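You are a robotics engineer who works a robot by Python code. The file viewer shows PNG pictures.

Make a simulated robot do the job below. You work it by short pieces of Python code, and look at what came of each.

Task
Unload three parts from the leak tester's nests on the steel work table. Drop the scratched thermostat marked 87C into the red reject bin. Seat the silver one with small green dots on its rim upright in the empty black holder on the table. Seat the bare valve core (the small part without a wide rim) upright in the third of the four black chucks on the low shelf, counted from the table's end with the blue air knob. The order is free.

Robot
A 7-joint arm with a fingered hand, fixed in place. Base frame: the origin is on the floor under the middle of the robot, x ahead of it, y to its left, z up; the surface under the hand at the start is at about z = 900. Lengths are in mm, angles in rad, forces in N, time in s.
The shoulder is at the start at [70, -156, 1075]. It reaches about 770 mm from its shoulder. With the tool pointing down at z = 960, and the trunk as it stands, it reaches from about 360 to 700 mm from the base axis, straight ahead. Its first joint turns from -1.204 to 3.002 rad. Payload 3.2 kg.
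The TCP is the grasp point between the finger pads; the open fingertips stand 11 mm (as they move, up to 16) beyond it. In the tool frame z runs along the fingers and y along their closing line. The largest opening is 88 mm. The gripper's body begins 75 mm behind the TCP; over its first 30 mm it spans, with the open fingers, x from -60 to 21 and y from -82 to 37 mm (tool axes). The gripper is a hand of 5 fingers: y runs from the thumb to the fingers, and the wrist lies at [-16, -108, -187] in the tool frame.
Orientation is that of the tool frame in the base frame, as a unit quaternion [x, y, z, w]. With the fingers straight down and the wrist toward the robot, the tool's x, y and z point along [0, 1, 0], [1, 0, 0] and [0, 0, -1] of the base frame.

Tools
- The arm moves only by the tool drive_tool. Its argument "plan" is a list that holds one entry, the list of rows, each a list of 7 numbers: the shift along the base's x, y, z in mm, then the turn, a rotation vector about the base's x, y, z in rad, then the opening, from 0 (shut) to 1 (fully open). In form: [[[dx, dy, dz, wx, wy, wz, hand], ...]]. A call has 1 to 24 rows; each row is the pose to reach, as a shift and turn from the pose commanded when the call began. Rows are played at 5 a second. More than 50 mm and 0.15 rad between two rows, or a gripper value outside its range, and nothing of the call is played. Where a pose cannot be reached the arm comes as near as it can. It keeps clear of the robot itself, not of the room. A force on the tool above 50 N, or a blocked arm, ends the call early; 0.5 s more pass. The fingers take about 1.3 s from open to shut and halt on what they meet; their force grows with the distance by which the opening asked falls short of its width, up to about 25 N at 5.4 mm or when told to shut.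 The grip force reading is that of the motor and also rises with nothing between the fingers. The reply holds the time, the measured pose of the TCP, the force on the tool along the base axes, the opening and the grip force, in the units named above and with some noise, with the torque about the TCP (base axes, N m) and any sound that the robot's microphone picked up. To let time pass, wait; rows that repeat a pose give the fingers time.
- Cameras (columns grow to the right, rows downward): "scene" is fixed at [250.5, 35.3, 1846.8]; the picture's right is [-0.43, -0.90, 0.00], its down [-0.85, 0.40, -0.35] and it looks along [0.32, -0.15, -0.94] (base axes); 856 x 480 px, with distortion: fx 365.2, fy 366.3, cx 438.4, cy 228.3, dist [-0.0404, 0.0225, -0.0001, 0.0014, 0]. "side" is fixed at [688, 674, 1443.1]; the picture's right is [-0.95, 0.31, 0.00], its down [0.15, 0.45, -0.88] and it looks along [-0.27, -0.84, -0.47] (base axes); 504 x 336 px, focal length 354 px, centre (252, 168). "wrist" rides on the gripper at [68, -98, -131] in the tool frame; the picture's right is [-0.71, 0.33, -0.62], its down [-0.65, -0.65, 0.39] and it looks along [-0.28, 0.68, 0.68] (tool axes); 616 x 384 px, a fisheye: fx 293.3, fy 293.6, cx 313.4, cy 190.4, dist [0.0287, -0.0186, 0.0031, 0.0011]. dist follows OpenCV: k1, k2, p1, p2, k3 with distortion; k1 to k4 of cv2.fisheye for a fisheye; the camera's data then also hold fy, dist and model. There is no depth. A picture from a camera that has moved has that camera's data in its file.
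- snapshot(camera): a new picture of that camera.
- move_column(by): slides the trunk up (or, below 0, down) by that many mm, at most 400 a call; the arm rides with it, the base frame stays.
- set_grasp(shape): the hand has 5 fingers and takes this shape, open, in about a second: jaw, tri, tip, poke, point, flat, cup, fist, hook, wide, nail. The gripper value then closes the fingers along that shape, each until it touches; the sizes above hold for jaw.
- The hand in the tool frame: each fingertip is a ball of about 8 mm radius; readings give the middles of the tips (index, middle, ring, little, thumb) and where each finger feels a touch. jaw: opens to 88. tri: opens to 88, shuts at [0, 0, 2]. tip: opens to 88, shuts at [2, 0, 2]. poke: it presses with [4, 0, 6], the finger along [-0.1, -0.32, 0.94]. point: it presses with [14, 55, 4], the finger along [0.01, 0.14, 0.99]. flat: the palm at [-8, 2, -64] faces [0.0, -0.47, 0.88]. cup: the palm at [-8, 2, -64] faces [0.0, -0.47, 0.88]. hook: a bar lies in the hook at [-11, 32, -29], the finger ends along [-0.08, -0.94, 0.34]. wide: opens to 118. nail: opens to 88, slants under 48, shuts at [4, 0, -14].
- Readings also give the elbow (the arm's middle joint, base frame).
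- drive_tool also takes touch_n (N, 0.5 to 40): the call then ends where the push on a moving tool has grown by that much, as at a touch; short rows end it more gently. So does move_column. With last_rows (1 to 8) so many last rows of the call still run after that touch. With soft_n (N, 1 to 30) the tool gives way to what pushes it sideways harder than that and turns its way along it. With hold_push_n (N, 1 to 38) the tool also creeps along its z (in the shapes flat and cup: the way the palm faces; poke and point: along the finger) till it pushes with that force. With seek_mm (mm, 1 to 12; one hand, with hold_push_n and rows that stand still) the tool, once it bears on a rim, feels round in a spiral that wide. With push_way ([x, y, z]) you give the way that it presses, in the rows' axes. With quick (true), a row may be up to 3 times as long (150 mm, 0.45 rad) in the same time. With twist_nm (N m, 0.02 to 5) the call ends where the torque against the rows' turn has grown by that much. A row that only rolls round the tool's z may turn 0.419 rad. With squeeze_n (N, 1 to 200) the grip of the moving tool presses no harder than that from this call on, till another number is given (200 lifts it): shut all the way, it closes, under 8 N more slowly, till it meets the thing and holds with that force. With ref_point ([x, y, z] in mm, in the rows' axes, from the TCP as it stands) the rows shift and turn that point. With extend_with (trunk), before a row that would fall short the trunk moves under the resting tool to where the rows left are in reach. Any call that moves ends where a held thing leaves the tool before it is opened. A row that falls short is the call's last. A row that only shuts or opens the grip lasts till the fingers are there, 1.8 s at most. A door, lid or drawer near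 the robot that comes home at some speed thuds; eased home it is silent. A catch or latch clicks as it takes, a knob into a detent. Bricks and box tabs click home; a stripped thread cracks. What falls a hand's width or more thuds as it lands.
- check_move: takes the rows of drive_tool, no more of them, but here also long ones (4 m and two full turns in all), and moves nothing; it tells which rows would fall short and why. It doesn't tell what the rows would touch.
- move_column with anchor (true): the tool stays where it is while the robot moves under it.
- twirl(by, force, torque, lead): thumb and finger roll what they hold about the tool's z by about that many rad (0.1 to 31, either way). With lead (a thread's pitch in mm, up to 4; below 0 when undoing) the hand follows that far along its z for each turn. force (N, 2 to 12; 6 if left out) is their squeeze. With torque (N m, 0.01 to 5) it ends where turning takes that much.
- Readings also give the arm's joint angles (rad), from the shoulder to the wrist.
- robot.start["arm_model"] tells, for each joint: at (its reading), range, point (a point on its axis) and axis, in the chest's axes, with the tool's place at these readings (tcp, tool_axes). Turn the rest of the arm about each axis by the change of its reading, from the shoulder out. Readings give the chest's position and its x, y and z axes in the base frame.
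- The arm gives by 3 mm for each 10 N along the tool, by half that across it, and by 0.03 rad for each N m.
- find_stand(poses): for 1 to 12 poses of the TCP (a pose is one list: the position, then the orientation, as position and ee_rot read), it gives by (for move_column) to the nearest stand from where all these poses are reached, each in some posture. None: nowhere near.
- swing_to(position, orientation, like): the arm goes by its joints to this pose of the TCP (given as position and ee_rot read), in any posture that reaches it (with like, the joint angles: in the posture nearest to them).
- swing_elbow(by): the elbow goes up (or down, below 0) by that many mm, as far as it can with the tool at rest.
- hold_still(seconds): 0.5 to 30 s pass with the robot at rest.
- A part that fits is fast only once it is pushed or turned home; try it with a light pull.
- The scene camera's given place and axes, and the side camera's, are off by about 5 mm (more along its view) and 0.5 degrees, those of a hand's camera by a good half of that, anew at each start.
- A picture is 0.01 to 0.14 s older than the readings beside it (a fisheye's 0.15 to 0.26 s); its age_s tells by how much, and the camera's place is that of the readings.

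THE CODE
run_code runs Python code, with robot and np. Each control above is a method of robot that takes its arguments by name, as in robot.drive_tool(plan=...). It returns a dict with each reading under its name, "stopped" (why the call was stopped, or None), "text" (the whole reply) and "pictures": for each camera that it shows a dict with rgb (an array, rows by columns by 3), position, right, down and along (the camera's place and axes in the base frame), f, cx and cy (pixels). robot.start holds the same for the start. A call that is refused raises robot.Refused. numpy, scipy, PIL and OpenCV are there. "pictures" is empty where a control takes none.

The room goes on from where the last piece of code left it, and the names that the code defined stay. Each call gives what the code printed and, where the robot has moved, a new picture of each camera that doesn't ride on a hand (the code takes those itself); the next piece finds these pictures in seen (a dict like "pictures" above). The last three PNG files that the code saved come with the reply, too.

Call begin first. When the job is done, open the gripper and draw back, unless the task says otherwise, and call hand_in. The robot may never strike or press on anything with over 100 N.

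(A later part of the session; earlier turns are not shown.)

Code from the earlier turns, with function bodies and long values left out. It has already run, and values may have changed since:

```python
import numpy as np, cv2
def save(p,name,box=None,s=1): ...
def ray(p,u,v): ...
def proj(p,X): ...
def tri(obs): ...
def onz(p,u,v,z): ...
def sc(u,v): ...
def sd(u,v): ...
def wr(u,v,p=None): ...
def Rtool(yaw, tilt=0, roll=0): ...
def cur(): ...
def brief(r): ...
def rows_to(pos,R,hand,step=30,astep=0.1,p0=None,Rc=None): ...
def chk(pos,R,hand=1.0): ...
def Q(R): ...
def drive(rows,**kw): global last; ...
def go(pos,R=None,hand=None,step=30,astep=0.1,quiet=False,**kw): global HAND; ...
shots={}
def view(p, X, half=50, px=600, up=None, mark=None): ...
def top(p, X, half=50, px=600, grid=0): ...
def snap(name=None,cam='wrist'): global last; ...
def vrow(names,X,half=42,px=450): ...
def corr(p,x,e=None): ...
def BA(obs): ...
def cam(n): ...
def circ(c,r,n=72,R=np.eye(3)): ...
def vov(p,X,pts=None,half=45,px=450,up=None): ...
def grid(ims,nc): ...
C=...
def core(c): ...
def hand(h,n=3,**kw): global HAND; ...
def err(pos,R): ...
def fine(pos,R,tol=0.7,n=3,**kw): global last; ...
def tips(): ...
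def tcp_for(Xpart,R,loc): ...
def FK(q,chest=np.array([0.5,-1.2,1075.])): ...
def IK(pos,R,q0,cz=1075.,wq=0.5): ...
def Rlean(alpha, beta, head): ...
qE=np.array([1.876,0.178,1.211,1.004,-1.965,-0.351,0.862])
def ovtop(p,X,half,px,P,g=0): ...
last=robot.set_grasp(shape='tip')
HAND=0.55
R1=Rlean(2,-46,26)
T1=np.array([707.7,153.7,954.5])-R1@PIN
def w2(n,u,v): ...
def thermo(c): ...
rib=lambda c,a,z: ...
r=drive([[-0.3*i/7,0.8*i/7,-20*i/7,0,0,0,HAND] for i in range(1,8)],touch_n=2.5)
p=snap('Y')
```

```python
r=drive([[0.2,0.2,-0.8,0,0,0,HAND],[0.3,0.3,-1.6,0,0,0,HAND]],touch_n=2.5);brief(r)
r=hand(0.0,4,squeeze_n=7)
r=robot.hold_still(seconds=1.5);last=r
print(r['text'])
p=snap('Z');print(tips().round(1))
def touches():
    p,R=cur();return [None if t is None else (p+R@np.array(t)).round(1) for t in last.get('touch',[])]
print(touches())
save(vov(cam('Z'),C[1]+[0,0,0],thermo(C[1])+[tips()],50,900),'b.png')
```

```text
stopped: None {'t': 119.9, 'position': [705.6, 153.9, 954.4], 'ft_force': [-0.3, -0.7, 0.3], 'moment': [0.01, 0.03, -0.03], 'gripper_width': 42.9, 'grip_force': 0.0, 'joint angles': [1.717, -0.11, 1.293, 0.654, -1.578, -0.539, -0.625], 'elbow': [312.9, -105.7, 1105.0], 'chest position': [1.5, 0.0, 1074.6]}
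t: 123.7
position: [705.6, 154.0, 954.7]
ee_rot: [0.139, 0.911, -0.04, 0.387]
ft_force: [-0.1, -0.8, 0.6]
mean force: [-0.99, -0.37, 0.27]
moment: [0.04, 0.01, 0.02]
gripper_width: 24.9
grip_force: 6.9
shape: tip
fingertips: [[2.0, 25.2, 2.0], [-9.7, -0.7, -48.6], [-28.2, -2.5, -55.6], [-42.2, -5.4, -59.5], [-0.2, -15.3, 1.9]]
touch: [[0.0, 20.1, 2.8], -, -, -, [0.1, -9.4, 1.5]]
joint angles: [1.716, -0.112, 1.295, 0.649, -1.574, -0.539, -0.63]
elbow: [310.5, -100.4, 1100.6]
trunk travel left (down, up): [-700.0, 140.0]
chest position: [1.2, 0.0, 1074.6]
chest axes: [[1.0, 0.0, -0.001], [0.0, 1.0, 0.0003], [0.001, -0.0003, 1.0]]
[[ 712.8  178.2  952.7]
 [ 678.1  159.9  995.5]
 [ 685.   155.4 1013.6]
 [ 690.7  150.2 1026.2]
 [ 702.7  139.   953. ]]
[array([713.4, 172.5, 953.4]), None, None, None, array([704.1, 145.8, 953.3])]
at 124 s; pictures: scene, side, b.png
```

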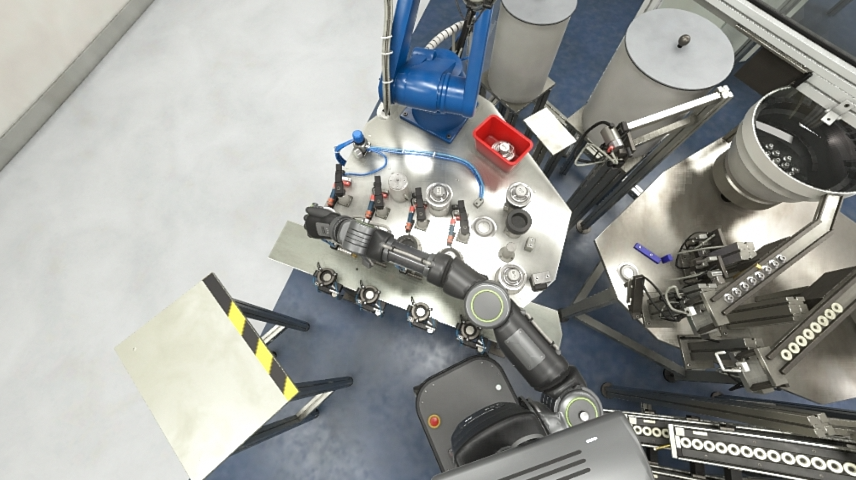

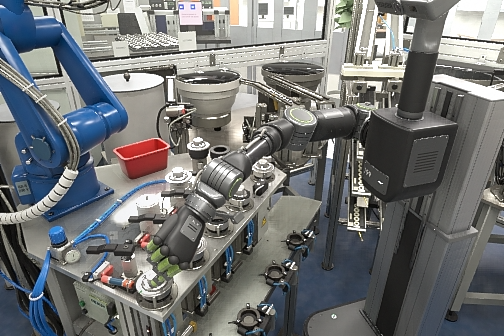

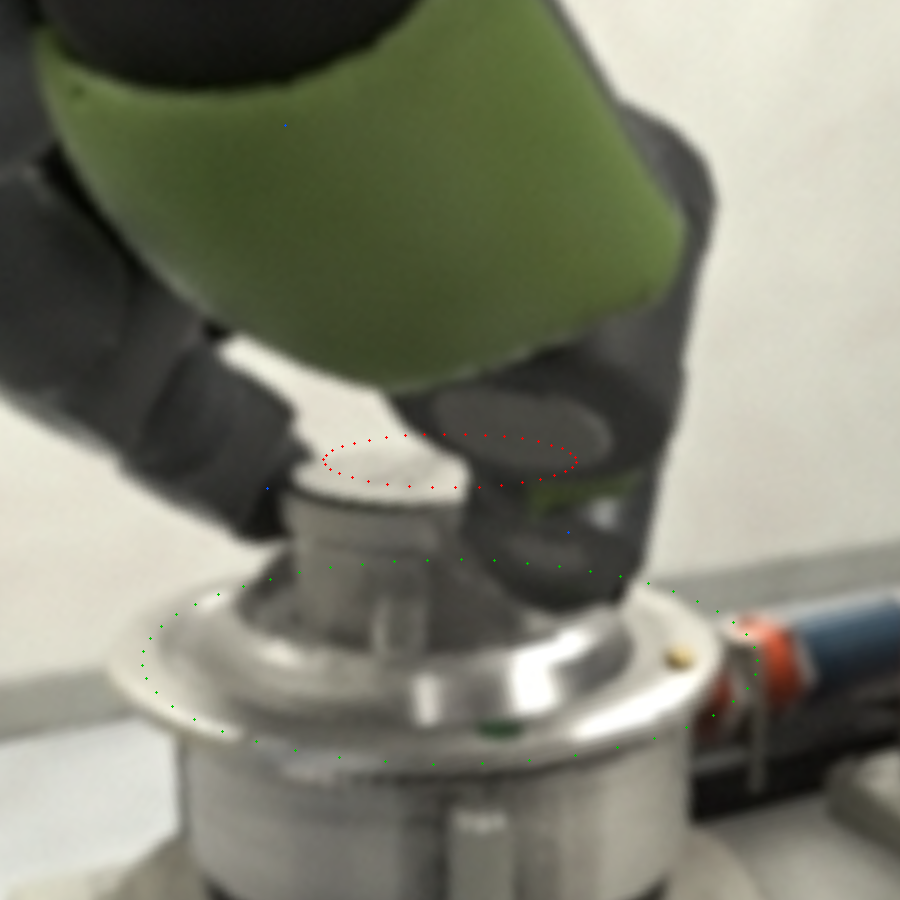

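```python
r=hand(0.0,3,squeeze_n=12)
r=robot.hold_still(seconds=1.0);last=r;brief(r);print(r['fingertips'],r['touch'])
r=drive([[0,0,z,0,0,0,0] for z in (2,4,7,10)],touch_n=6);brief(r)
p=snap('Z1');brief(last);print(last['fingertips'],last['touch']);print(touches())
def pinch():
    p,R=cur();t=np.array(last['fingertips']);return p+R@((t[0]+t[4])/2)
X=pinch()+[0,0,6]
save(vov(cam('Z1'),X-[0,0,10],thermo(X)+[tips()],50,900),'b.png')
```

```text
stopped: None {'t': 126.3, 'position': [705.7, 153.5, 954.8], 'ft_force': [-1.5, -1.2, 0.1], 'moment': [-0.01, -0.02, -0.01], 'gripper_width': 22.8, 'grip_force': 5.3, 'joint angles': [1.717, -0.112, 1.295, 0.649, -1.574, -0.541, -0.63], 'elbow': [310.5, -100.4, 1100.6], 'chest position': [1.2, -0.3, 1074.6]}
[[0.8, 25.0, 1.8], [-9.7, -0.7, -48.6], [-28.1, -2.2, -56.4], [-42.2, -5.4, -59.5], [0.6, -13.8, 2.9]] [[0.5, 20.1, 3.0], None, None, None, [0.1, -9.0, 3.3]]
stopped: None {'t': 127.7, 'position': [703.9, 154.1, 966.1], 'ft_force': [-2.0, -0.5, 1.4], 'moment': [0.0, -0.01, 0.01], 'gripper_width': 11.4, 'grip_force': 5.1, 'joint angles': [1.735, -0.115, 1.304, 0.646, -1.559, -0.559, -0.642], 'elbow': [313.0, -100.0, 1107.0], 'chest position': [1.8, -0.3, 1075.9]}
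stopped: None {'t': 128.3, 'position': [703.6, 155.7, 967.5], 'ft_force': [-3.5, 0.0, 1.9], 'moment': [0.01, -0.02, 0.04], 'gripper_width': 0.0, 'grip_force': 6.7, 'joint angles': [1.735, -0.115, 1.304, 0.644, -1.559, -0.559, -0.641], 'elbow': [313.0, -100.0, 1107.0], 'chest position': [0.4, -0.0, 1075.2]}
[[1.8, 10.1, 1.1], [-9.6, 0.0, -47.8], [-28.1, -3.3, -53.0], [-42.8, -6.0, -57.9], [-0.4, -2.9, 1.3]] [None, None, None, None, [-0.1, 1.6, 5.1]]
[None, None, None, None, array([707.7, 156.3, 964.1])]
at 128 s; pictures: scene, side, b.png
```

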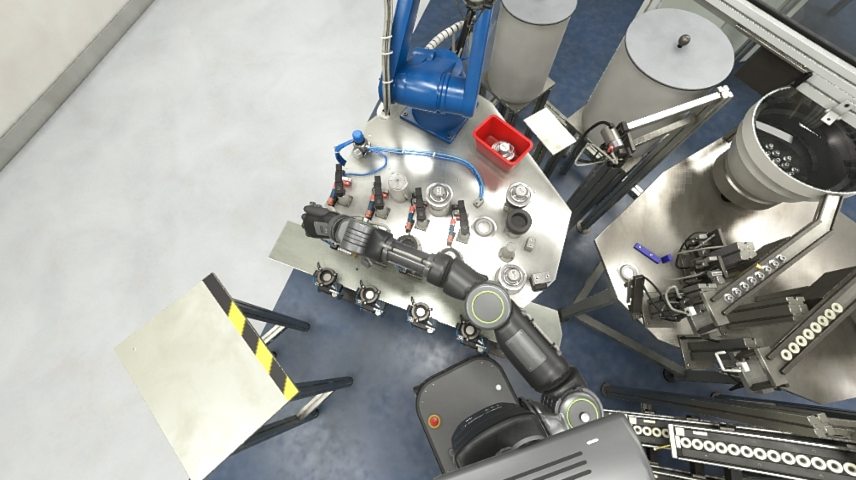

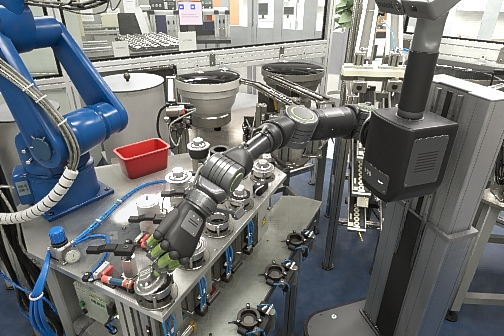

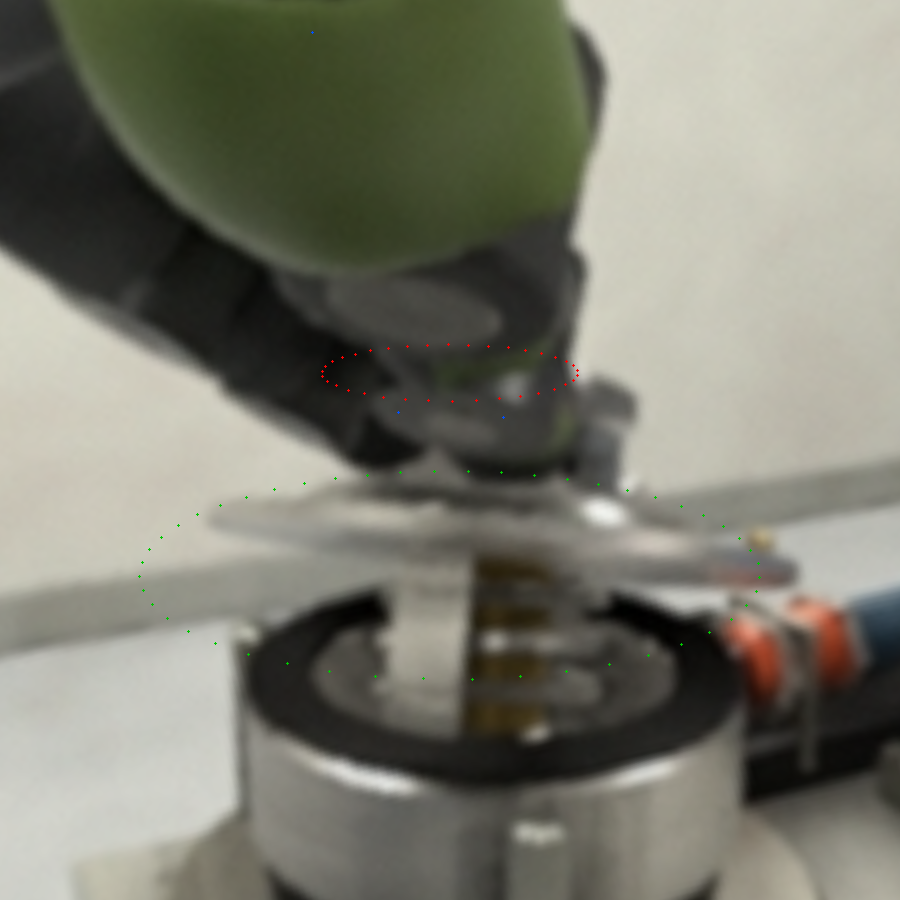

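```python
save(shots['Z1'],'a.png',None,2)
rows=[[-2*i,-0.3*i,0.3*i,0,0,0,0] for i in range(1,11)]+[[-20,-3,3+3*i,0,0,0,0] for i in range(1,8)]
r=drive(rows);brief(r)
p=snap('Z2');brief(last);print(last['fingertips'],last.get('touch'))
save(vov(cam('Z2'),C[1]-[0,0,10],thermo(C[1])+[tips()],50,900),'b.png')
```

```text
stopped: stopped in row 7: the held thing left the tool; the commanded pose is now the measured one {'t': 130.0, 'position': [695.7, 152.6, 966.1], 'ft_force': [-0.6, 0.3, 0.3], 'moment': [0.0, 0.01, 0.02], 'gripper_width': 0.2, 'grip_force': 7.7, 'joint angles': [1.778, -0.056, 1.257, 0.775, -1.602, -0.546, -0.525], 'elbow': [312.5, -115.1, 1116.4], 'chest position': [1.8, -0.6, 1073.6]}
stopped: None {'t': 130.6, 'position': [695.6, 152.3, 966.4], 'ft_force': [0.1, 0.3, 0.7], 'moment': [0.03, 0.0, -0.03], 'gripper_width': 0.0, 'grip_force': 9.4, 'joint angles': [1.778, -0.056, 1.257, 0.775, -1.604, -0.546, -0.525], 'elbow': [312.5, -115.1, 1116.4], 'chest position': [1.6, -0.8, 1073.6]}
[[4.1, 6.7, -0.1], [-10.1, -0.5, -40.6], [-27.6, -4.4, -48.9], [-41.9, -7.4, -54.5], [-1.2, -4.8, 1.5]] None
at 131 s; pictures: scene, side, a.png, b.png
```

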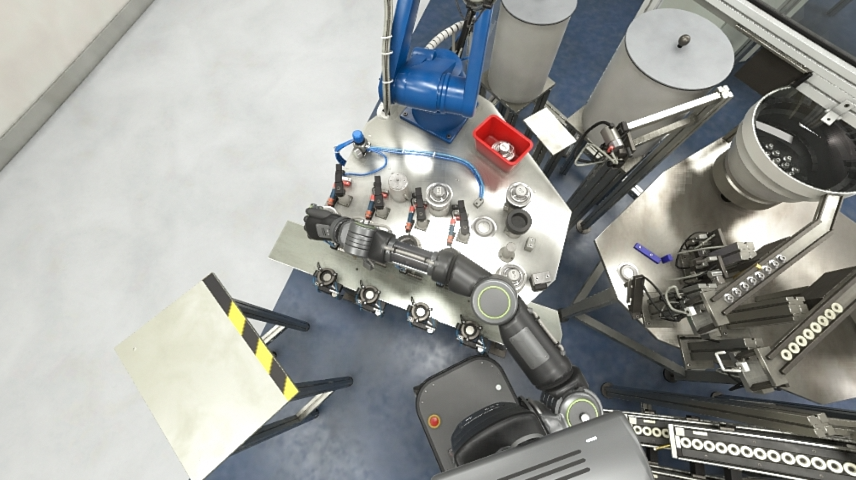

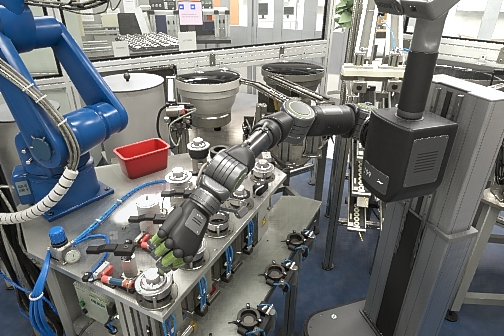

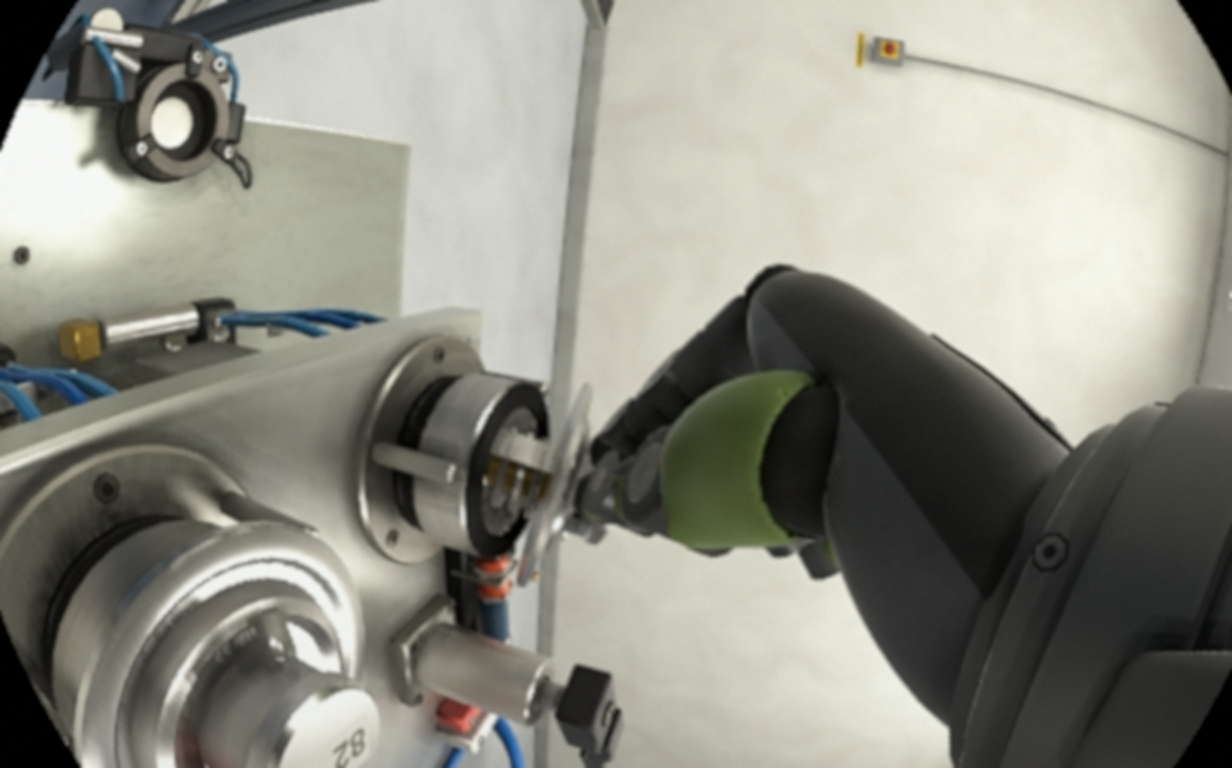

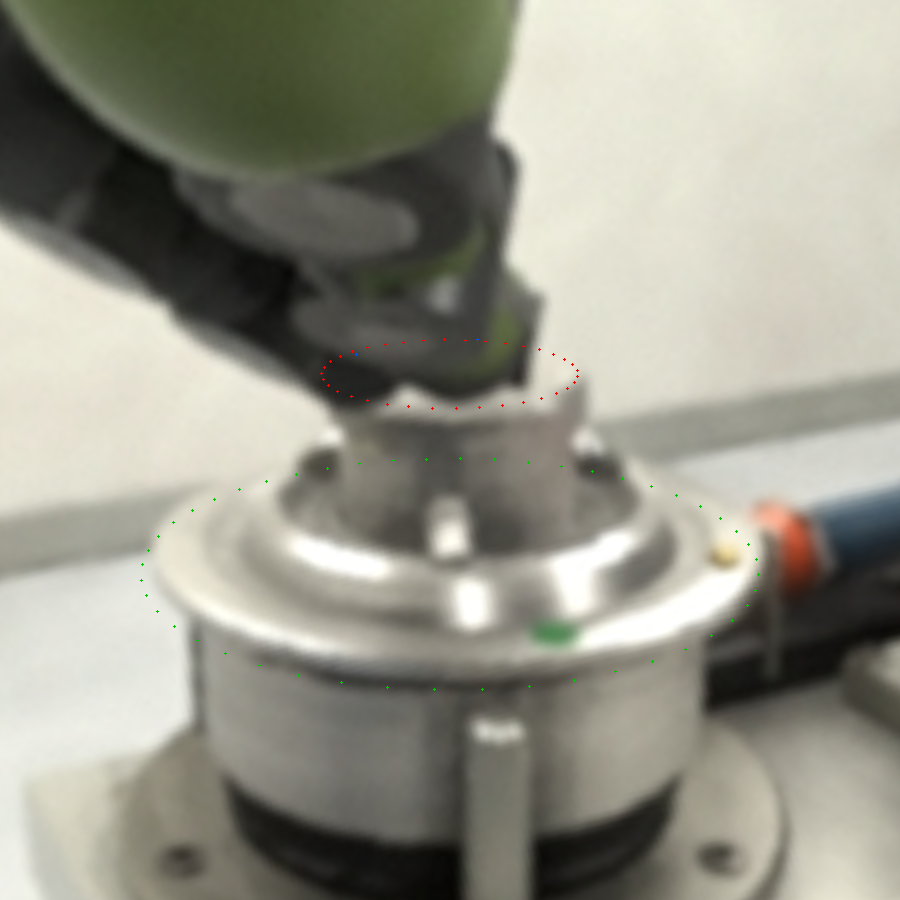

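```python
r=drive([[-1*i,0,6*i,0,0,0,0] for i in range(1,13)]);brief(r)
HAND=0.62
p=snap('Z3')
Hd=lambda a: np.array([np.cos(np.radians(a)),np.sin(np.radians(a)),0])
pin=lambda c,a: circ(c+32.5*Hd(a)+[0,0,-26.5],2.5,12)
def thermo(c): return [circ(c-[0,0,0.5],14.3,36),circ(c-[0,0,21],34.7,48),circ(c-[0,0,13],22,36)]
c=C[1]+[0,0,-0.5]
save(grid([vov(cam(n),C[1]-[0,0,15],thermo(c)+[np.vstack([pin(c,a) for a in (203,83,323)])],45,600) for n in ('Z3','Z2','E','X')],2),'a.png')
for yaw in (4,8,12,20,36):
    R=Rtool(yaw,18.3);pos=c-11*Hd(yaw)+[0,0,-15]-R@[0,0,2.7]
    print(yaw,pos.round(1),[(IK(pos+[0,0,dz],R,qE)[0].round(2),round(IK(pos+[0,0,dz],R,qE)[1],1)) for dz in (0,40)])
```

```text
stopped: None {'t': 133.6, 'position': [683.9, 152.5, 1040.1], 'ft_force': [-0.5, 1.2, 0.6], 'moment': [-0.02, 0.01, -0.01], 'gripper_width': 0.0, 'grip_force': 12.1, 'joint angles': [1.918, -0.037, 1.306, 0.803, -1.503, -0.665, -0.574], 'elbow': [305.4, -118.9, 1150.7], 'chest position': [1.5, -0.8, 1073.6]}
4 [695.9 152.9 947.1] [(array([ 1.74, -0.25,  1.17,  0.58, -1.91, -0.83,  1.06]), np.float64(0.0)), (array([ 1.8 , -0.27,  1.23,  0.52, -1.85, -0.88,  0.96]), np.float64(0.0))]
8 [696.  152.1 947.1] [(array([ 1.76, -0.2 ,  1.18,  0.65, -1.9 , -0.78,  1.02]), np.float64(0.0)), (array([ 1.81, -0.21,  1.24,  0.6 , -1.83, -0.83,  0.92]), np.float64(0.0))]
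12 [696.1 151.2 947.1] [(array([ 1.76, -0.15,  1.19,  0.69, -1.87, -0.73,  0.95]), np.float64(0.0)), (array([ 1.81, -0.16,  1.25,  0.65, -1.81, -0.78,  0.85]), np.float64(0.0))]
20 [696.6 149.6 947.1] [(array([ 1.74, -0.08,  1.24,  0.73, -1.79, -0.64,  0.73]), np.float64(0.0)), (array([ 1.79, -0.09,  1.31,  0.69, -1.73, -0.71,  0.64]), np.float64(0.0))]
36 [698.1 146.7 947.1] [(array([ 1.61, -0.04,  1.53,  0.6 , -1.52, -0.62,  0.01]), np.float64(0.0)), (array([ 1.68, -0.06,  1.58,  0.55, -1.5 , -0.7 , -0.02]), np.float64(0.0))]
at 134 s; pictures: scene, side, a.png
```

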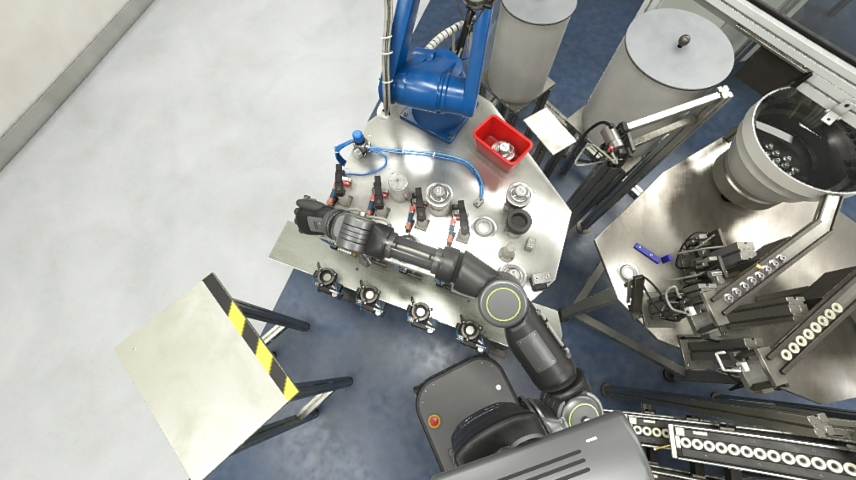

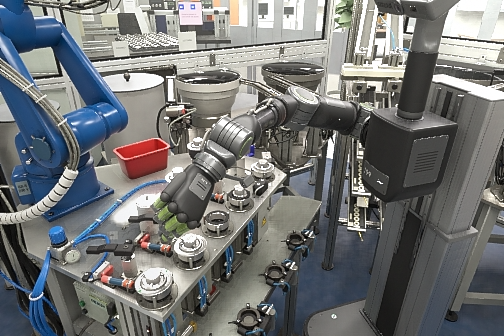

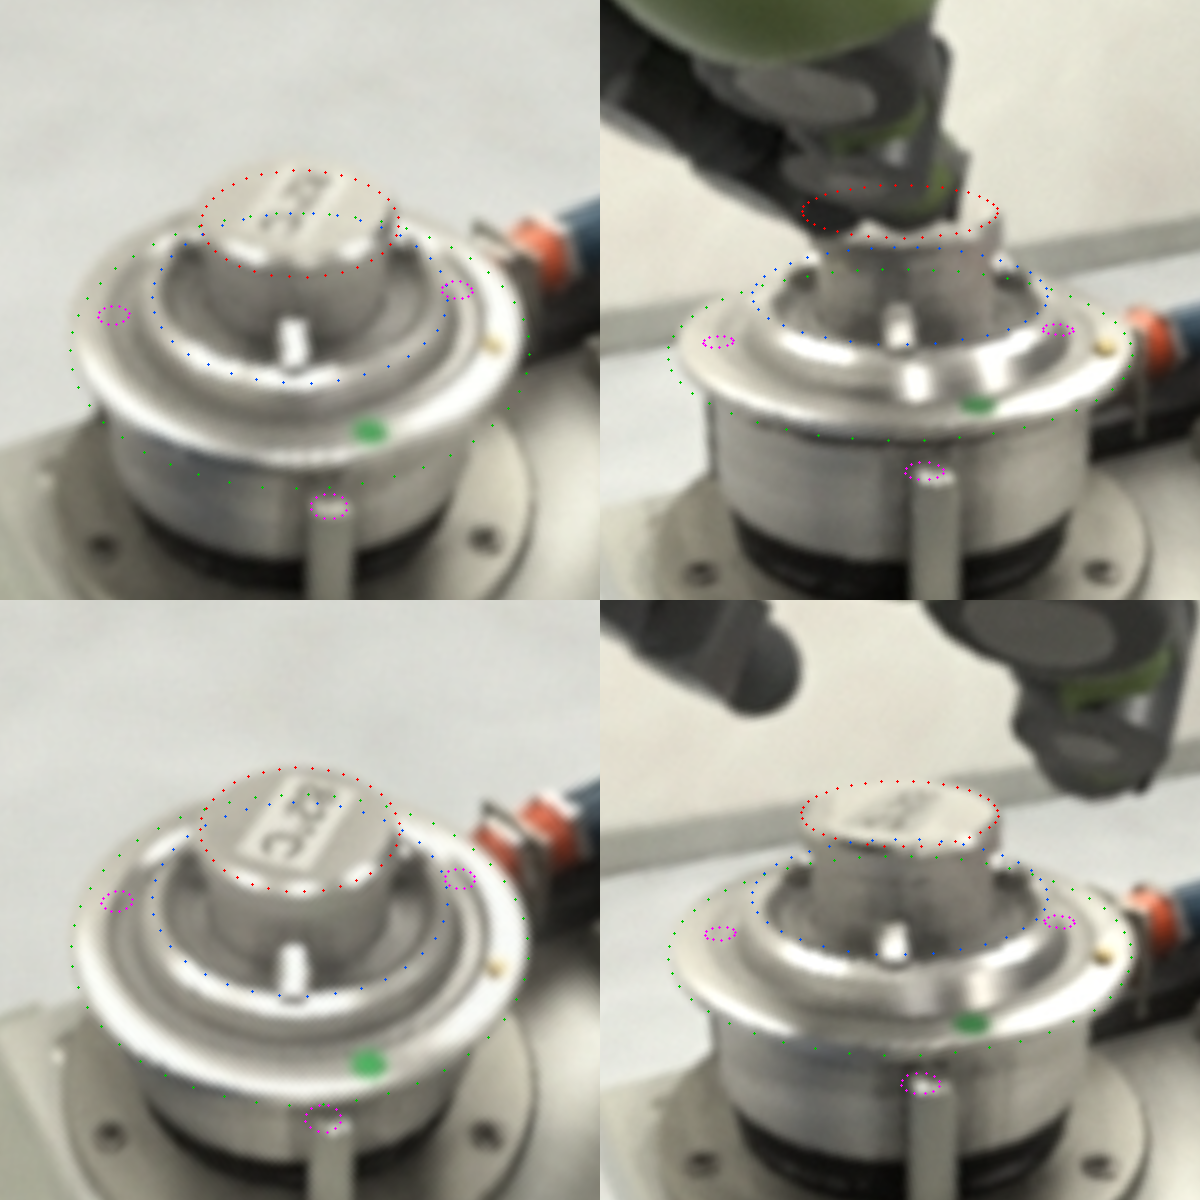

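```python
HAND=0.0
go([660,135,1070],cur()[1],quiet=True)
last=robot.set_grasp(shape='tri');HAND=0.68
YAW=9;R1=Rtool(YAW,18.3)
c1=np.array([710,154.3,959.5])
def T1for(c): return c-11*Hd(YAW)+[0,0,-15]-R1@[0,0,2.7]
T1=T1for(c1)
go([660,135,1060],R1,astep=0.08)
chk(T1+[0,0,60],R1,HAND)
go(T1+[-4,-1,65],R1,step=15)
p=snap('a1');brief(last);print(tips().round(1))
save(p,'a.png',None,2)
save(np.hstack([vov(cam('a1'),c1-[0,0,10],thermo(c1)+[tips()],50,700),top(cam('a1'),c1,25,700,5)]),'b.png')
```

```text
stopped: None {'t': 139.9, 'position': [659.6, 135.4, 1059.0], 'ft_force': [0.2, 0.3, 0.8], 'moment': [-0.06, 0.02, 0.01], 'gripper_width': 62.9, 'grip_force': 0.0, 'joint angles': [2.063, -0.012, 1.216, 0.963, -1.731, -0.925, 0.991], 'elbow': [294.6, -124.0, 1185.1], 'chest position': [1.6, -0.1, 1074.3]}
every row is in reach
fingertips at the last pose, as now bent (base frame): [[731.0, 166.0, 1017.0], [736.0, 148.0, 1016.0], [682.0, 121.0, 1050.0], [681.0, 107.0, 1055.0], [662.0, 146.0, 992.0]]
stopped: None {'t': 141.4, 'position': [695.3, 150.7, 1010.6], 'ft_force': [-0.1, -0.1, -0.4], 'moment': [0.01, -0.01, -0.02], 'gripper_width': 62.9, 'grip_force': 0.0, 'joint angles': [1.885, -0.204, 1.183, 0.604, -1.7, -0.827, 0.862], 'elbow': [300.8, -79.9, 1137.6], 'chest position': [1.7, 0.0, 1074.3]}
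stopped: None {'t': 142.0, 'position': [695.2, 150.7, 1011.1], 'ft_force': [-0.1, 0.2, -0.3], 'moment': [0.0, 0.0, 0.03], 'gripper_width': 62.9, 'grip_force': 0.0, 'joint angles': [1.887, -0.204, 1.183, 0.606, -1.702, -0.827, 0.864], 'elbow': [300.8, -79.9, 1137.6], 'chest position': [1.7, -0.1, 1074.3]}
[[ 729.1  165.3 1020.9]
 [ 733.2  146.4 1020.2]
 [ 680.4  119.5 1053.5]
 [ 678.6  105.5 1059.6]
 [ 660.   145.9  995.2]]
at 142 s; pictures: scene, side, a.png, b.png
```

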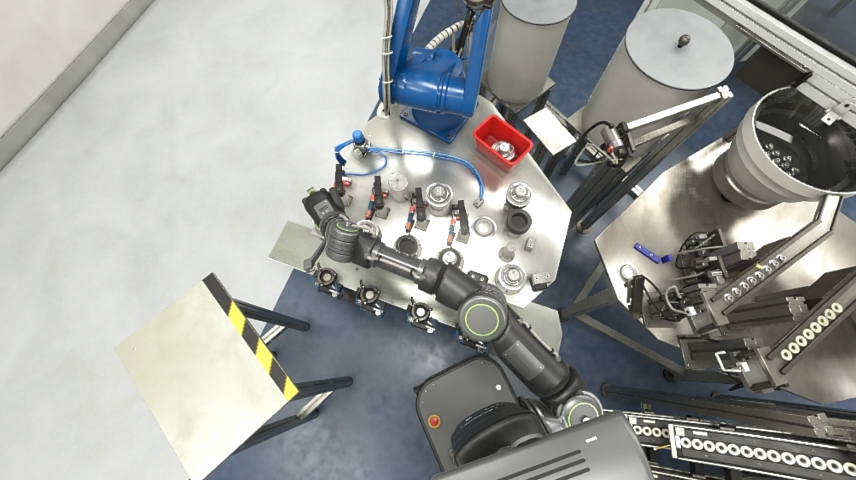

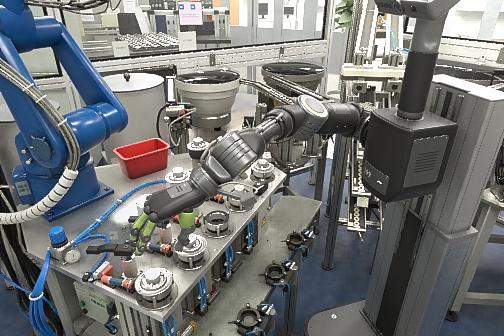

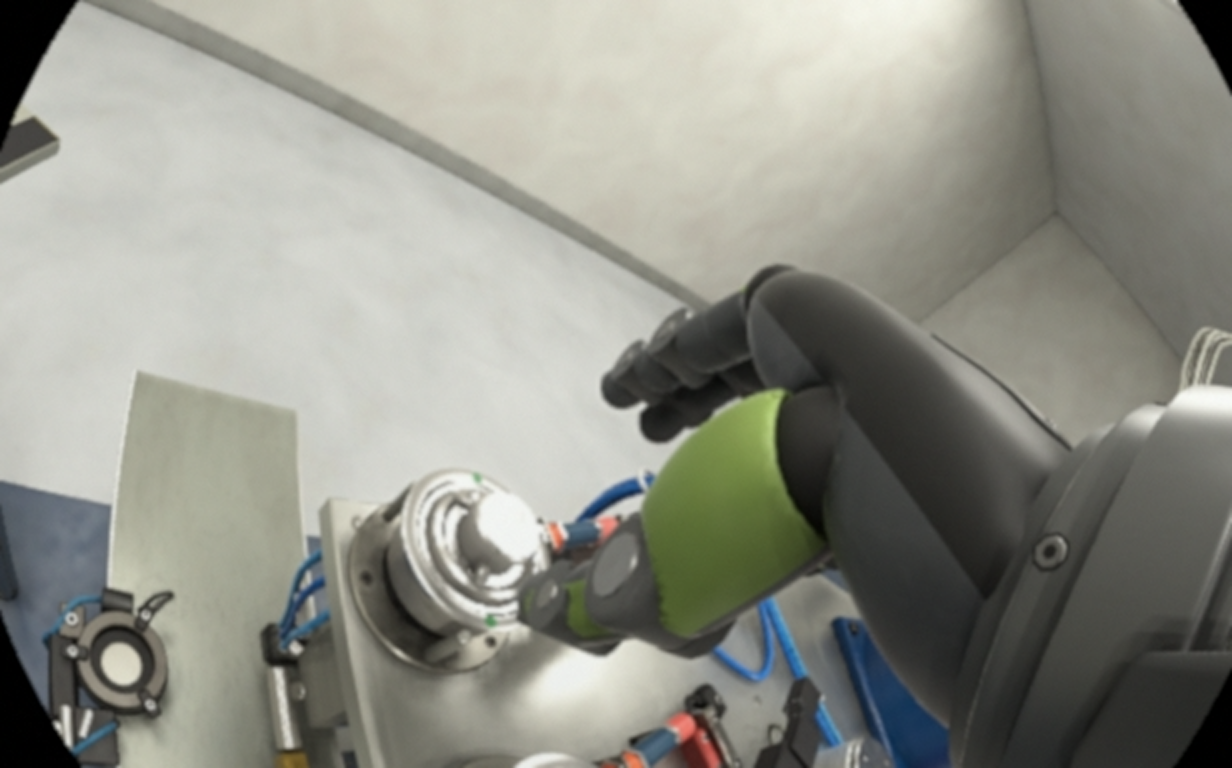

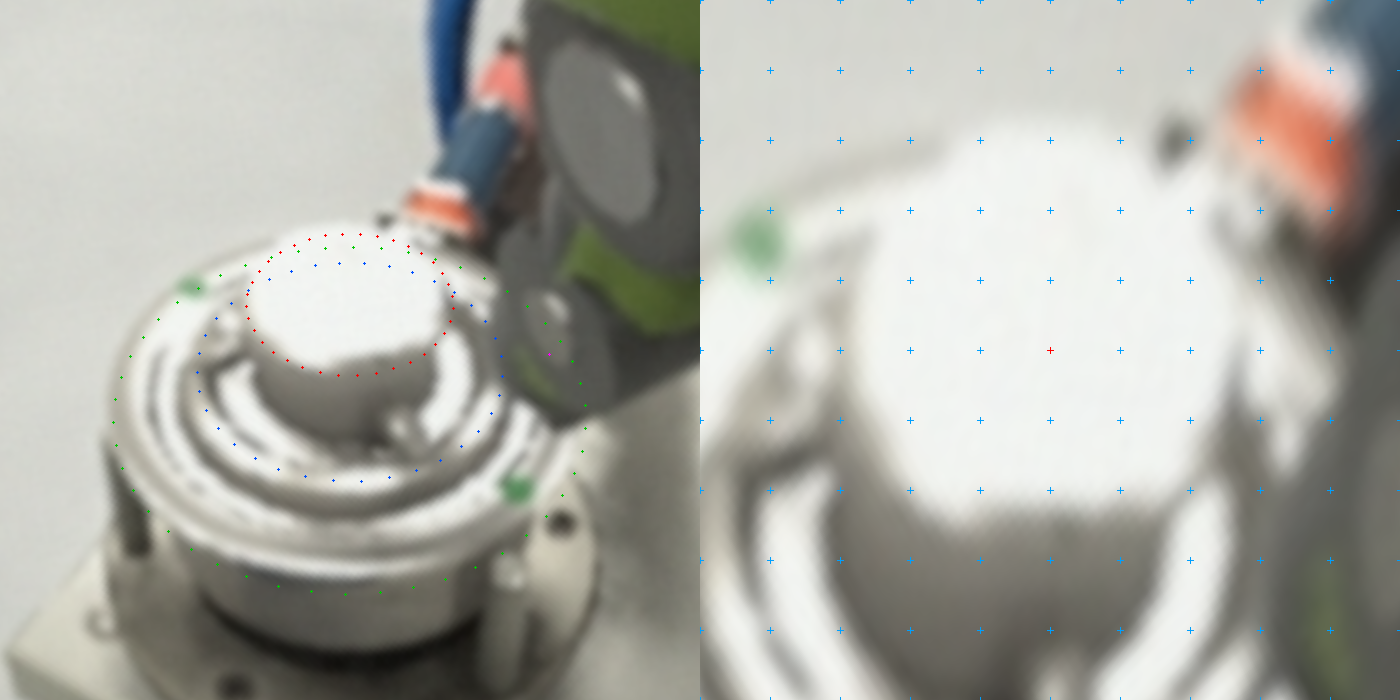

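```python
def blob(n,X,kind='d',it=4):
    p=cam(n);u,v=proj(p,X)[0];im=shots[n]['rgb'].astype(np.float32)
    g=im.mean(2) if kind=='d' else im[...,0]+im[...,2]-2*im[...,1]
    pa=cv2.getRectSubPix(cv2.GaussianBlur(g,(0,0),1.2),(13,13),(float(u),float(v)))
    j,i=np.unravel_index(pa.argmin(),pa.shape);u+=i-6;v+=j-6
    for _ in range(it):
        pa=cv2.getRectSubPix(g,(9,9),(float(u),float(v)));wt=np.clip((np.median(pa)*.5+pa.min()*.5)-pa,0,None)
        yy,xx=np.mgrid[-4:5,-4:5];wt=wt*(xx**2+yy**2<=16)
        u+=float((wt*xx).sum()/wt.sum());v+=float((wt*yy).sum()/wt.sum())
    return u,v
h1=np.array([687.5,179.3,906]);h2=np.array([682.5,132.5,906]);g0=np.array([684.4,136.5,938.7])
for nm,X,kind in (('h1',h1,'d'),('h2',h2,'d'),('green',g0,'g')):
    for n in ('E','D','V','X','Z2','Z3','a1'):
        u,v=blob(n,X,kind);print(nm,n,round(u,1),round(v,1),onz(cam(n),u,v,X[2]))
print(tri([(cam(n),*blob(n,g0,'g')) for n in ('E','D','V','X','F','L')]))
print(tri([(cam(n),*blob(n,g0,'g')) for n in ('Z2','Z3','a1')]))
print(tri([(cam(n),*blob(n,h1)) for n in ('Z2','Z3','a1')]),tri([(cam(n),*blob(n,h1)) for n in ('E','V','X','F','L')]))
```

```text
h1 E 118.0 294.6 [686.9 179.  906. ]
h1 D 107.7 185.6 [686.1 177.7 906. ]
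h1 V 162.7 164.2 [685.2 178.2 906. ]
h1 X 208.2 171.4 [687.5 178.9 906. ]
h1 Z2 225.3 180.7 [686.4 178.2 906. ]
h1 Z3 159.2 175.7 [687.5 180.2 906. ]
h1 a1 183.1 288.5 [687.  177.6 906. ]
h2 E 154.2 338.4 [693.  137.3 906. ]
h2 D 130.8 216.7 [691.3 138.1 906. ]
h2 V 143.6 212.3 [692.6 138.8 906. ]
h2 X 187.5 229.9 [695.  138.7 906. ]
h2 Z2 206.9 239.4 [695.4 138.5 906. ]
h2 Z3 141.3 223.5 [695.1 138.9 906. ]
h2 a1 219.9 331.0 [679.9 134.  906. ]
green E 167.0 322.9 [684.3 136.4 938.7]
green D 137.3 202.3 [684.1 135.6 938.7]
green V 166.3 218.5 [682.8 136.8 938.7]
green X 222.6 240.3 [685.1 136.2 938.7]
green Z2 246.0 251.0 [687.4 136.4 938.7]
green Z3 164.8 231.2 [688.2 137.9 938.7]
green a1 244.9 310.3 [687.8 135.5 938.7]
(array([683.4, 136.2, 939.5]), [0.1, 1.0, 1.2, 0.4, 0.5, 0.9])
(array([686.6, 136.6, 939.8]), [0.7, 1.0, 0.7])
(array([686. , 178.3, 907.1]), [0.9, 1.2, 0.6]) (array([688. , 172.5, 905.3]), [6.5, 6.4, 6.2, 8.8, 10.4])
at 142 s; pictures: none, as the robot has not moved
```

```python
c1=np.array([711,154,959.5]);T1=T1for(c1)
go(T1+[0,0,30],R1,step=8,touch_n=3)
go(T1+[0,0,8],R1,step=5,touch_n=2.5)
hand(0.62)
print(err(T1+[0,0,8],R1))
go(T1,R1,step=3,touch_n=2.5)
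p=snap('a2');brief(last);print(err(T1,R1));print(tips().round(1),last.get('touch'))
save(vov(cam('a2'),c1-[0,0,10],thermo(c1)+[tips()],55,900),'b.png')
```

```text
stopped: None {'t': 143.7, 'position': [697.9, 150.8, 977.2], 'ft_force': [-0.6, -0.4, -0.3], 'moment': [-0.01, 0.0, 0.01], 'gripper_width': 62.9, 'grip_force': 0.1, 'joint angles': [1.84, -0.204, 1.122, 0.63, -1.733, -0.77, 0.935], 'elbow': [300.0, -82.4, 1124.6], 'chest position': [1.8, -0.2, 1074.3]}
stopped: None {'t': 145.1, 'position': [699.5, 153.3, 953.7], 'ft_force': [-0.6, -0.7, -0.3], 'moment': [-0.02, -0.02, 0.0], 'gripper_width': 62.9, 'grip_force': 0.1, 'joint angles': [1.796, -0.23, 1.089, 0.595, -1.74, -0.744, 0.948], 'elbow': [304.0, -75.6, 1115.0], 'chest position': [1.9, 0.1, 1074.3]}
(array([-0.1019138 , -0.85340107,  1.26344879]), array([ 0.00392624, -0.00440837,  0.00141499]))
stopped: None {'t': 148.1, 'position': [700.2, 152.5, 948.5], 'ft_force': [0.2, 0.2, 0.7], 'moment': [-0.03, 0.04, -0.04], 'gripper_width': 55.6, 'grip_force': 0.0, 'joint angles': [1.798, -0.216, 1.065, 0.632, -1.766, -0.723, 0.998], 'elbow': [302.8, -79.0, 1111.9], 'chest position': [1.8, 0.0, 1074.3]}
stopped: None {'t': 148.7, 'position': [700.1, 152.7, 948.2], 'ft_force': [0.3, 0.0, 0.0], 'moment': [-0.04, -0.03, 0.04], 'gripper_width': 57.0, 'grip_force': 0.0, 'joint angles': [1.798, -0.216, 1.065, 0.632, -1.766, -0.723, 0.998], 'elbow': [302.8, -79.0, 1111.9], 'chest position': [1.8, 0.0, 1074.3]}
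(array([-0.8019138 , -0.55340107, -1.13655121]), array([-0.002552  ,  0.00673636,  0.00044081]))
[[731.8 167.6 957.7]
 [734.8 148.9 956.2]
 [685.9 121.9 992. ]
 [683.2 107.5 996.7]
 [667.1 147.5 934.3]] [[7.3, 27.2, -0.5], None, None, None, None]
at 149 s; pictures: scene, side, b.png
```

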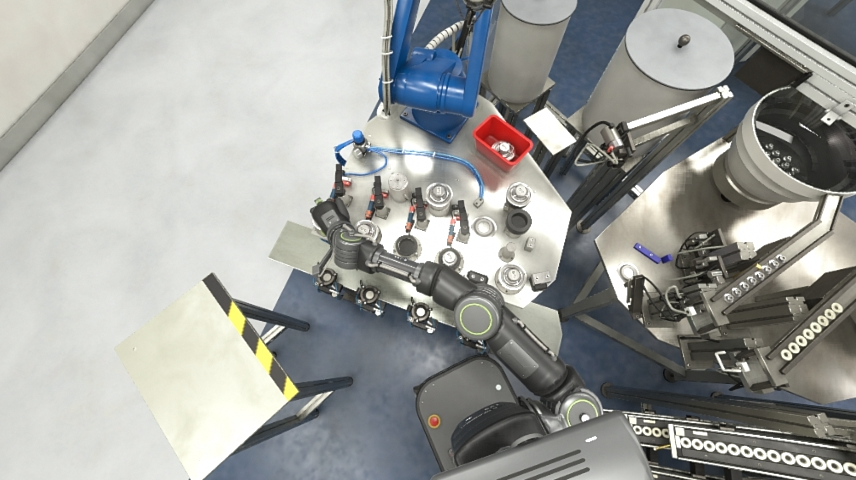

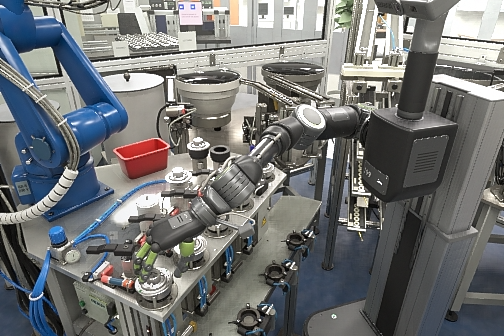

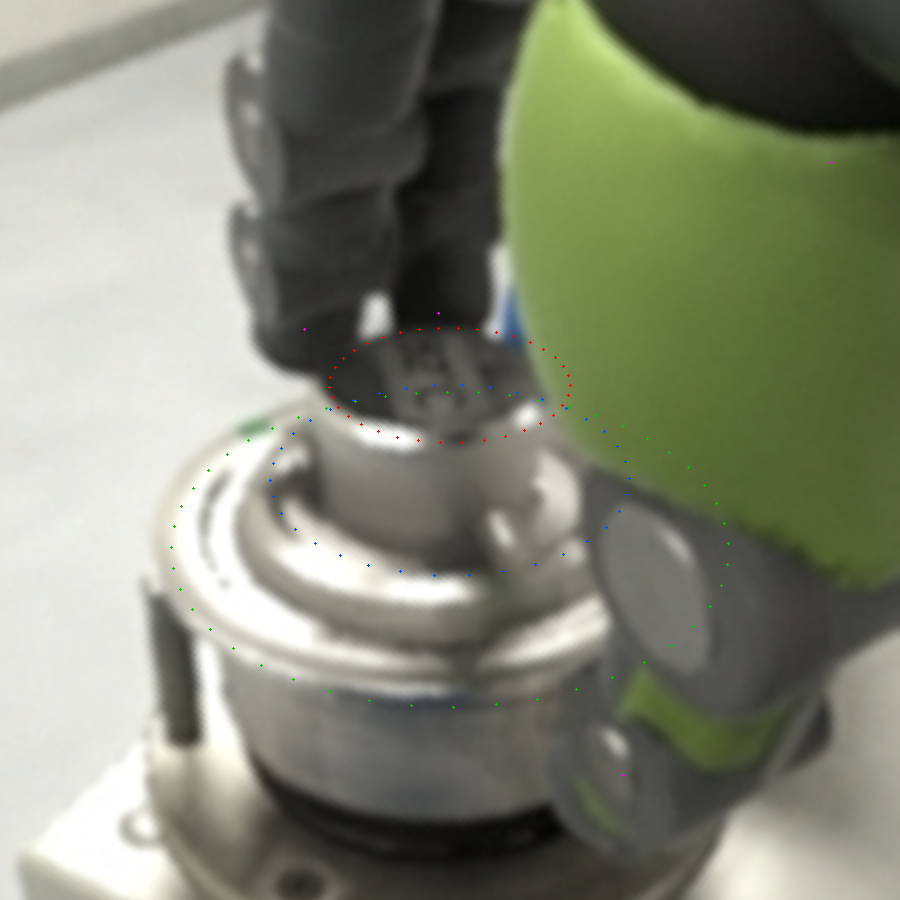

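```python
r=drive([[0.3,0.8,-0.6,0,0,0,HAND],[0.6,1.6,-1.2,0,0,0,HAND]],touch_n=2.5);brief(r)
print(tips().round(1),touches())
r=hand(0.0,4,squeeze_n=6)
for i in range(2):
    r=robot.hold_still(seconds=1.5);last=r
    print(r['position'],r['gripper_width'],r['grip_force'],r.get('mean force'),r['fingertips'],r.get('touch'))
p=snap('a3');print(tips().round(1),touches())
save(vov(cam('a3'),c1-[0,0,10],thermo(c1)+[tips()],55,900),'b.png')
```

```text
stopped: None {'t': 149.4, 'position': [699.2, 155.8, 948.3], 'ft_force': [-0.2, 0.0, 0.5], 'moment': [-0.01, -0.01, 0.03], 'gripper_width': 56.8, 'grip_force': 0.1, 'joint angles': [1.794, -0.227, 1.066, 0.618, -1.761, -0.724, 0.991], 'elbow': [301.4, -76.9, 1114.8], 'chest position': [1.7, 0.1, 1074.3]}
[[730.9 170.8 957.7]
 [733.9 152.1 956.3]
 [685.1 125.1 992.2]
 [682.5 110.7 996.9]
 [666.2 150.5 934.4]] []
[699.7, 155.4, 948.3] 50.9 5.9 [-0.35, -0.06, 0.08] [[8.8, 34.9, 2.8], [-10.2, 31.3, 4.0], [-27.9, -4.0, -54.8], [-40.6, -5.9, -58.6], [0.5, -30.8, 2.1]] [None, [-6.8, 26.9, 1.4], None, None, [-1.3, -23.5, 3.2]]
[699.7, 155.4, 948.3] 50.9 5.8 [-0.14, -0.2, -0.16] [[8.8, 34.9, 2.8], [-10.2, 31.3, 4.0], [-27.9, -4.0, -54.8], [-40.6, -5.9, -58.6], [0.5, -30.8, 2.1]] [None, [-6.6, 27.0, 1.7], None, None, [-1.4, -23.3, 3.6]]
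[[ 731.9  169.4  956.8]
 [ 731.9  150.1  954.5]
 [ 683.   124.5  998.9]
 [ 682.   111.5 1001.9]
 [ 671.5  151.5  936.5]] [None, array([726.8, 152. , 954.8]), None, None, array([679.7, 151.5, 937.5])]
at 155 s; pictures: scene, side, b.png
```

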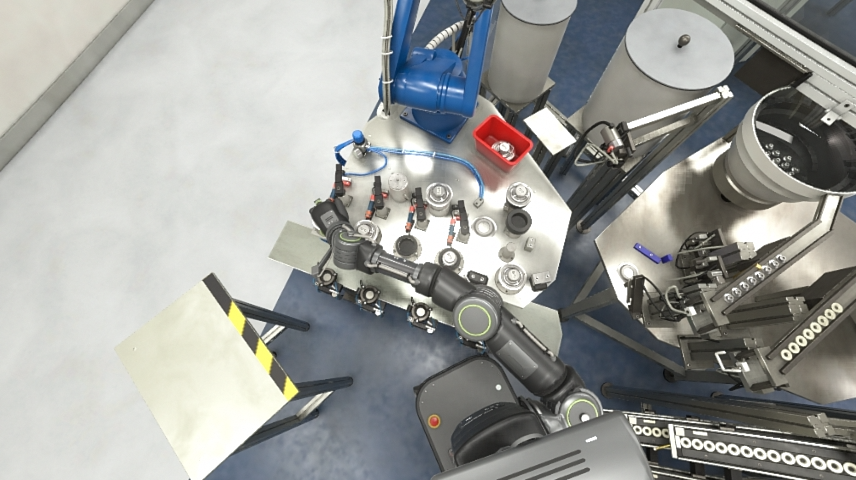

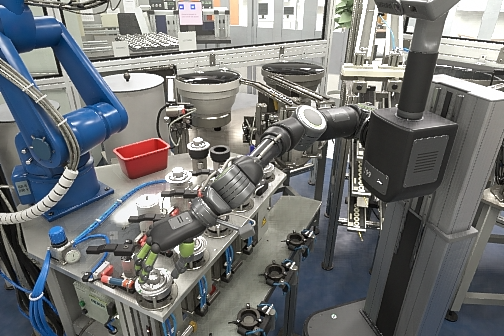

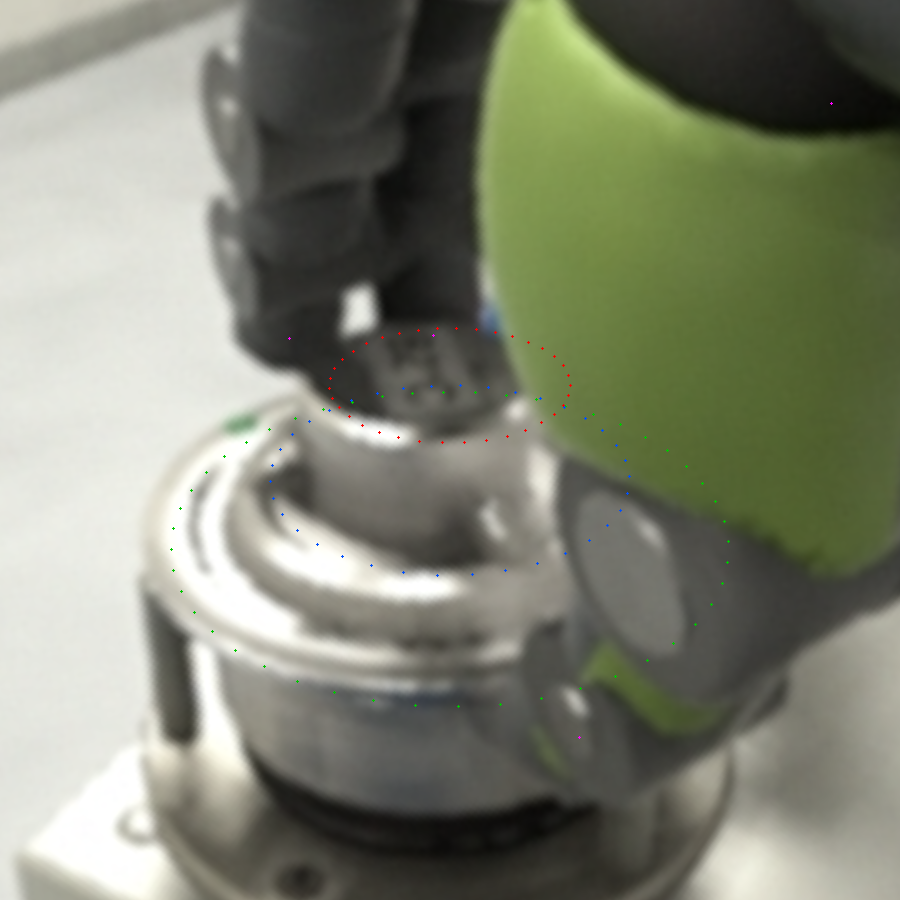

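```python
r=hand(0.70,3);print(tips().round(1),touches())
c1=np.array([713.5,156.3,959.5]);T1=T1for(c1)+[0,0,-0.3]
e,w=err(T1,R1);print(e,w)
r=drive([[*(e/2),0,0,0,HAND],[*e,0,0,0,HAND],[*e,0,0,0,HAND]],touch_n=2.5);brief(r)
p=snap('a4');print(err(T1,R1));print(tips().round(1),touches())
save(vov(cam('a4'),c1-[0,0,10],thermo(c1)+[tips()],55,900),'b.png')
```

```text
[[734.5 170.3 957.7]
 [737.9 152.4 956.9]
 [685.5 126.  991.1]
 [683.9 110.  996.8]
 [663.5 149.9 934. ]] []
[ 2.0980862  -0.95340107 -1.63655121] [-0.002552    0.00673636  0.00044081]
stopped: None {'t': 157.3, 'position': [701.3, 154.7, 948.2], 'ft_force': [0.2, 0.3, -0.5], 'moment': [-0.02, -0.02, -0.03], 'gripper_width': 60.5, 'grip_force': 0.1, 'joint angles': [1.78, -0.237, 1.068, 0.588, -1.754, -0.721, 0.972], 'elbow': [303.3, -71.4, 1112.2], 'chest position': [1.8, 0.0, 1074.3]}
(array([ 0.4980862 , -0.25340107, -1.73655121]), array([-0.00210333,  0.00677091, -0.00234307]))
[[736.  169.7 957.8]
 [739.5 151.8 957. ]
 [687.2 125.2 991.2]
 [685.7 109.3 997. ]
 [665.1 149.1 934.1]] []
at 158 s; pictures: scene, side, b.png
```

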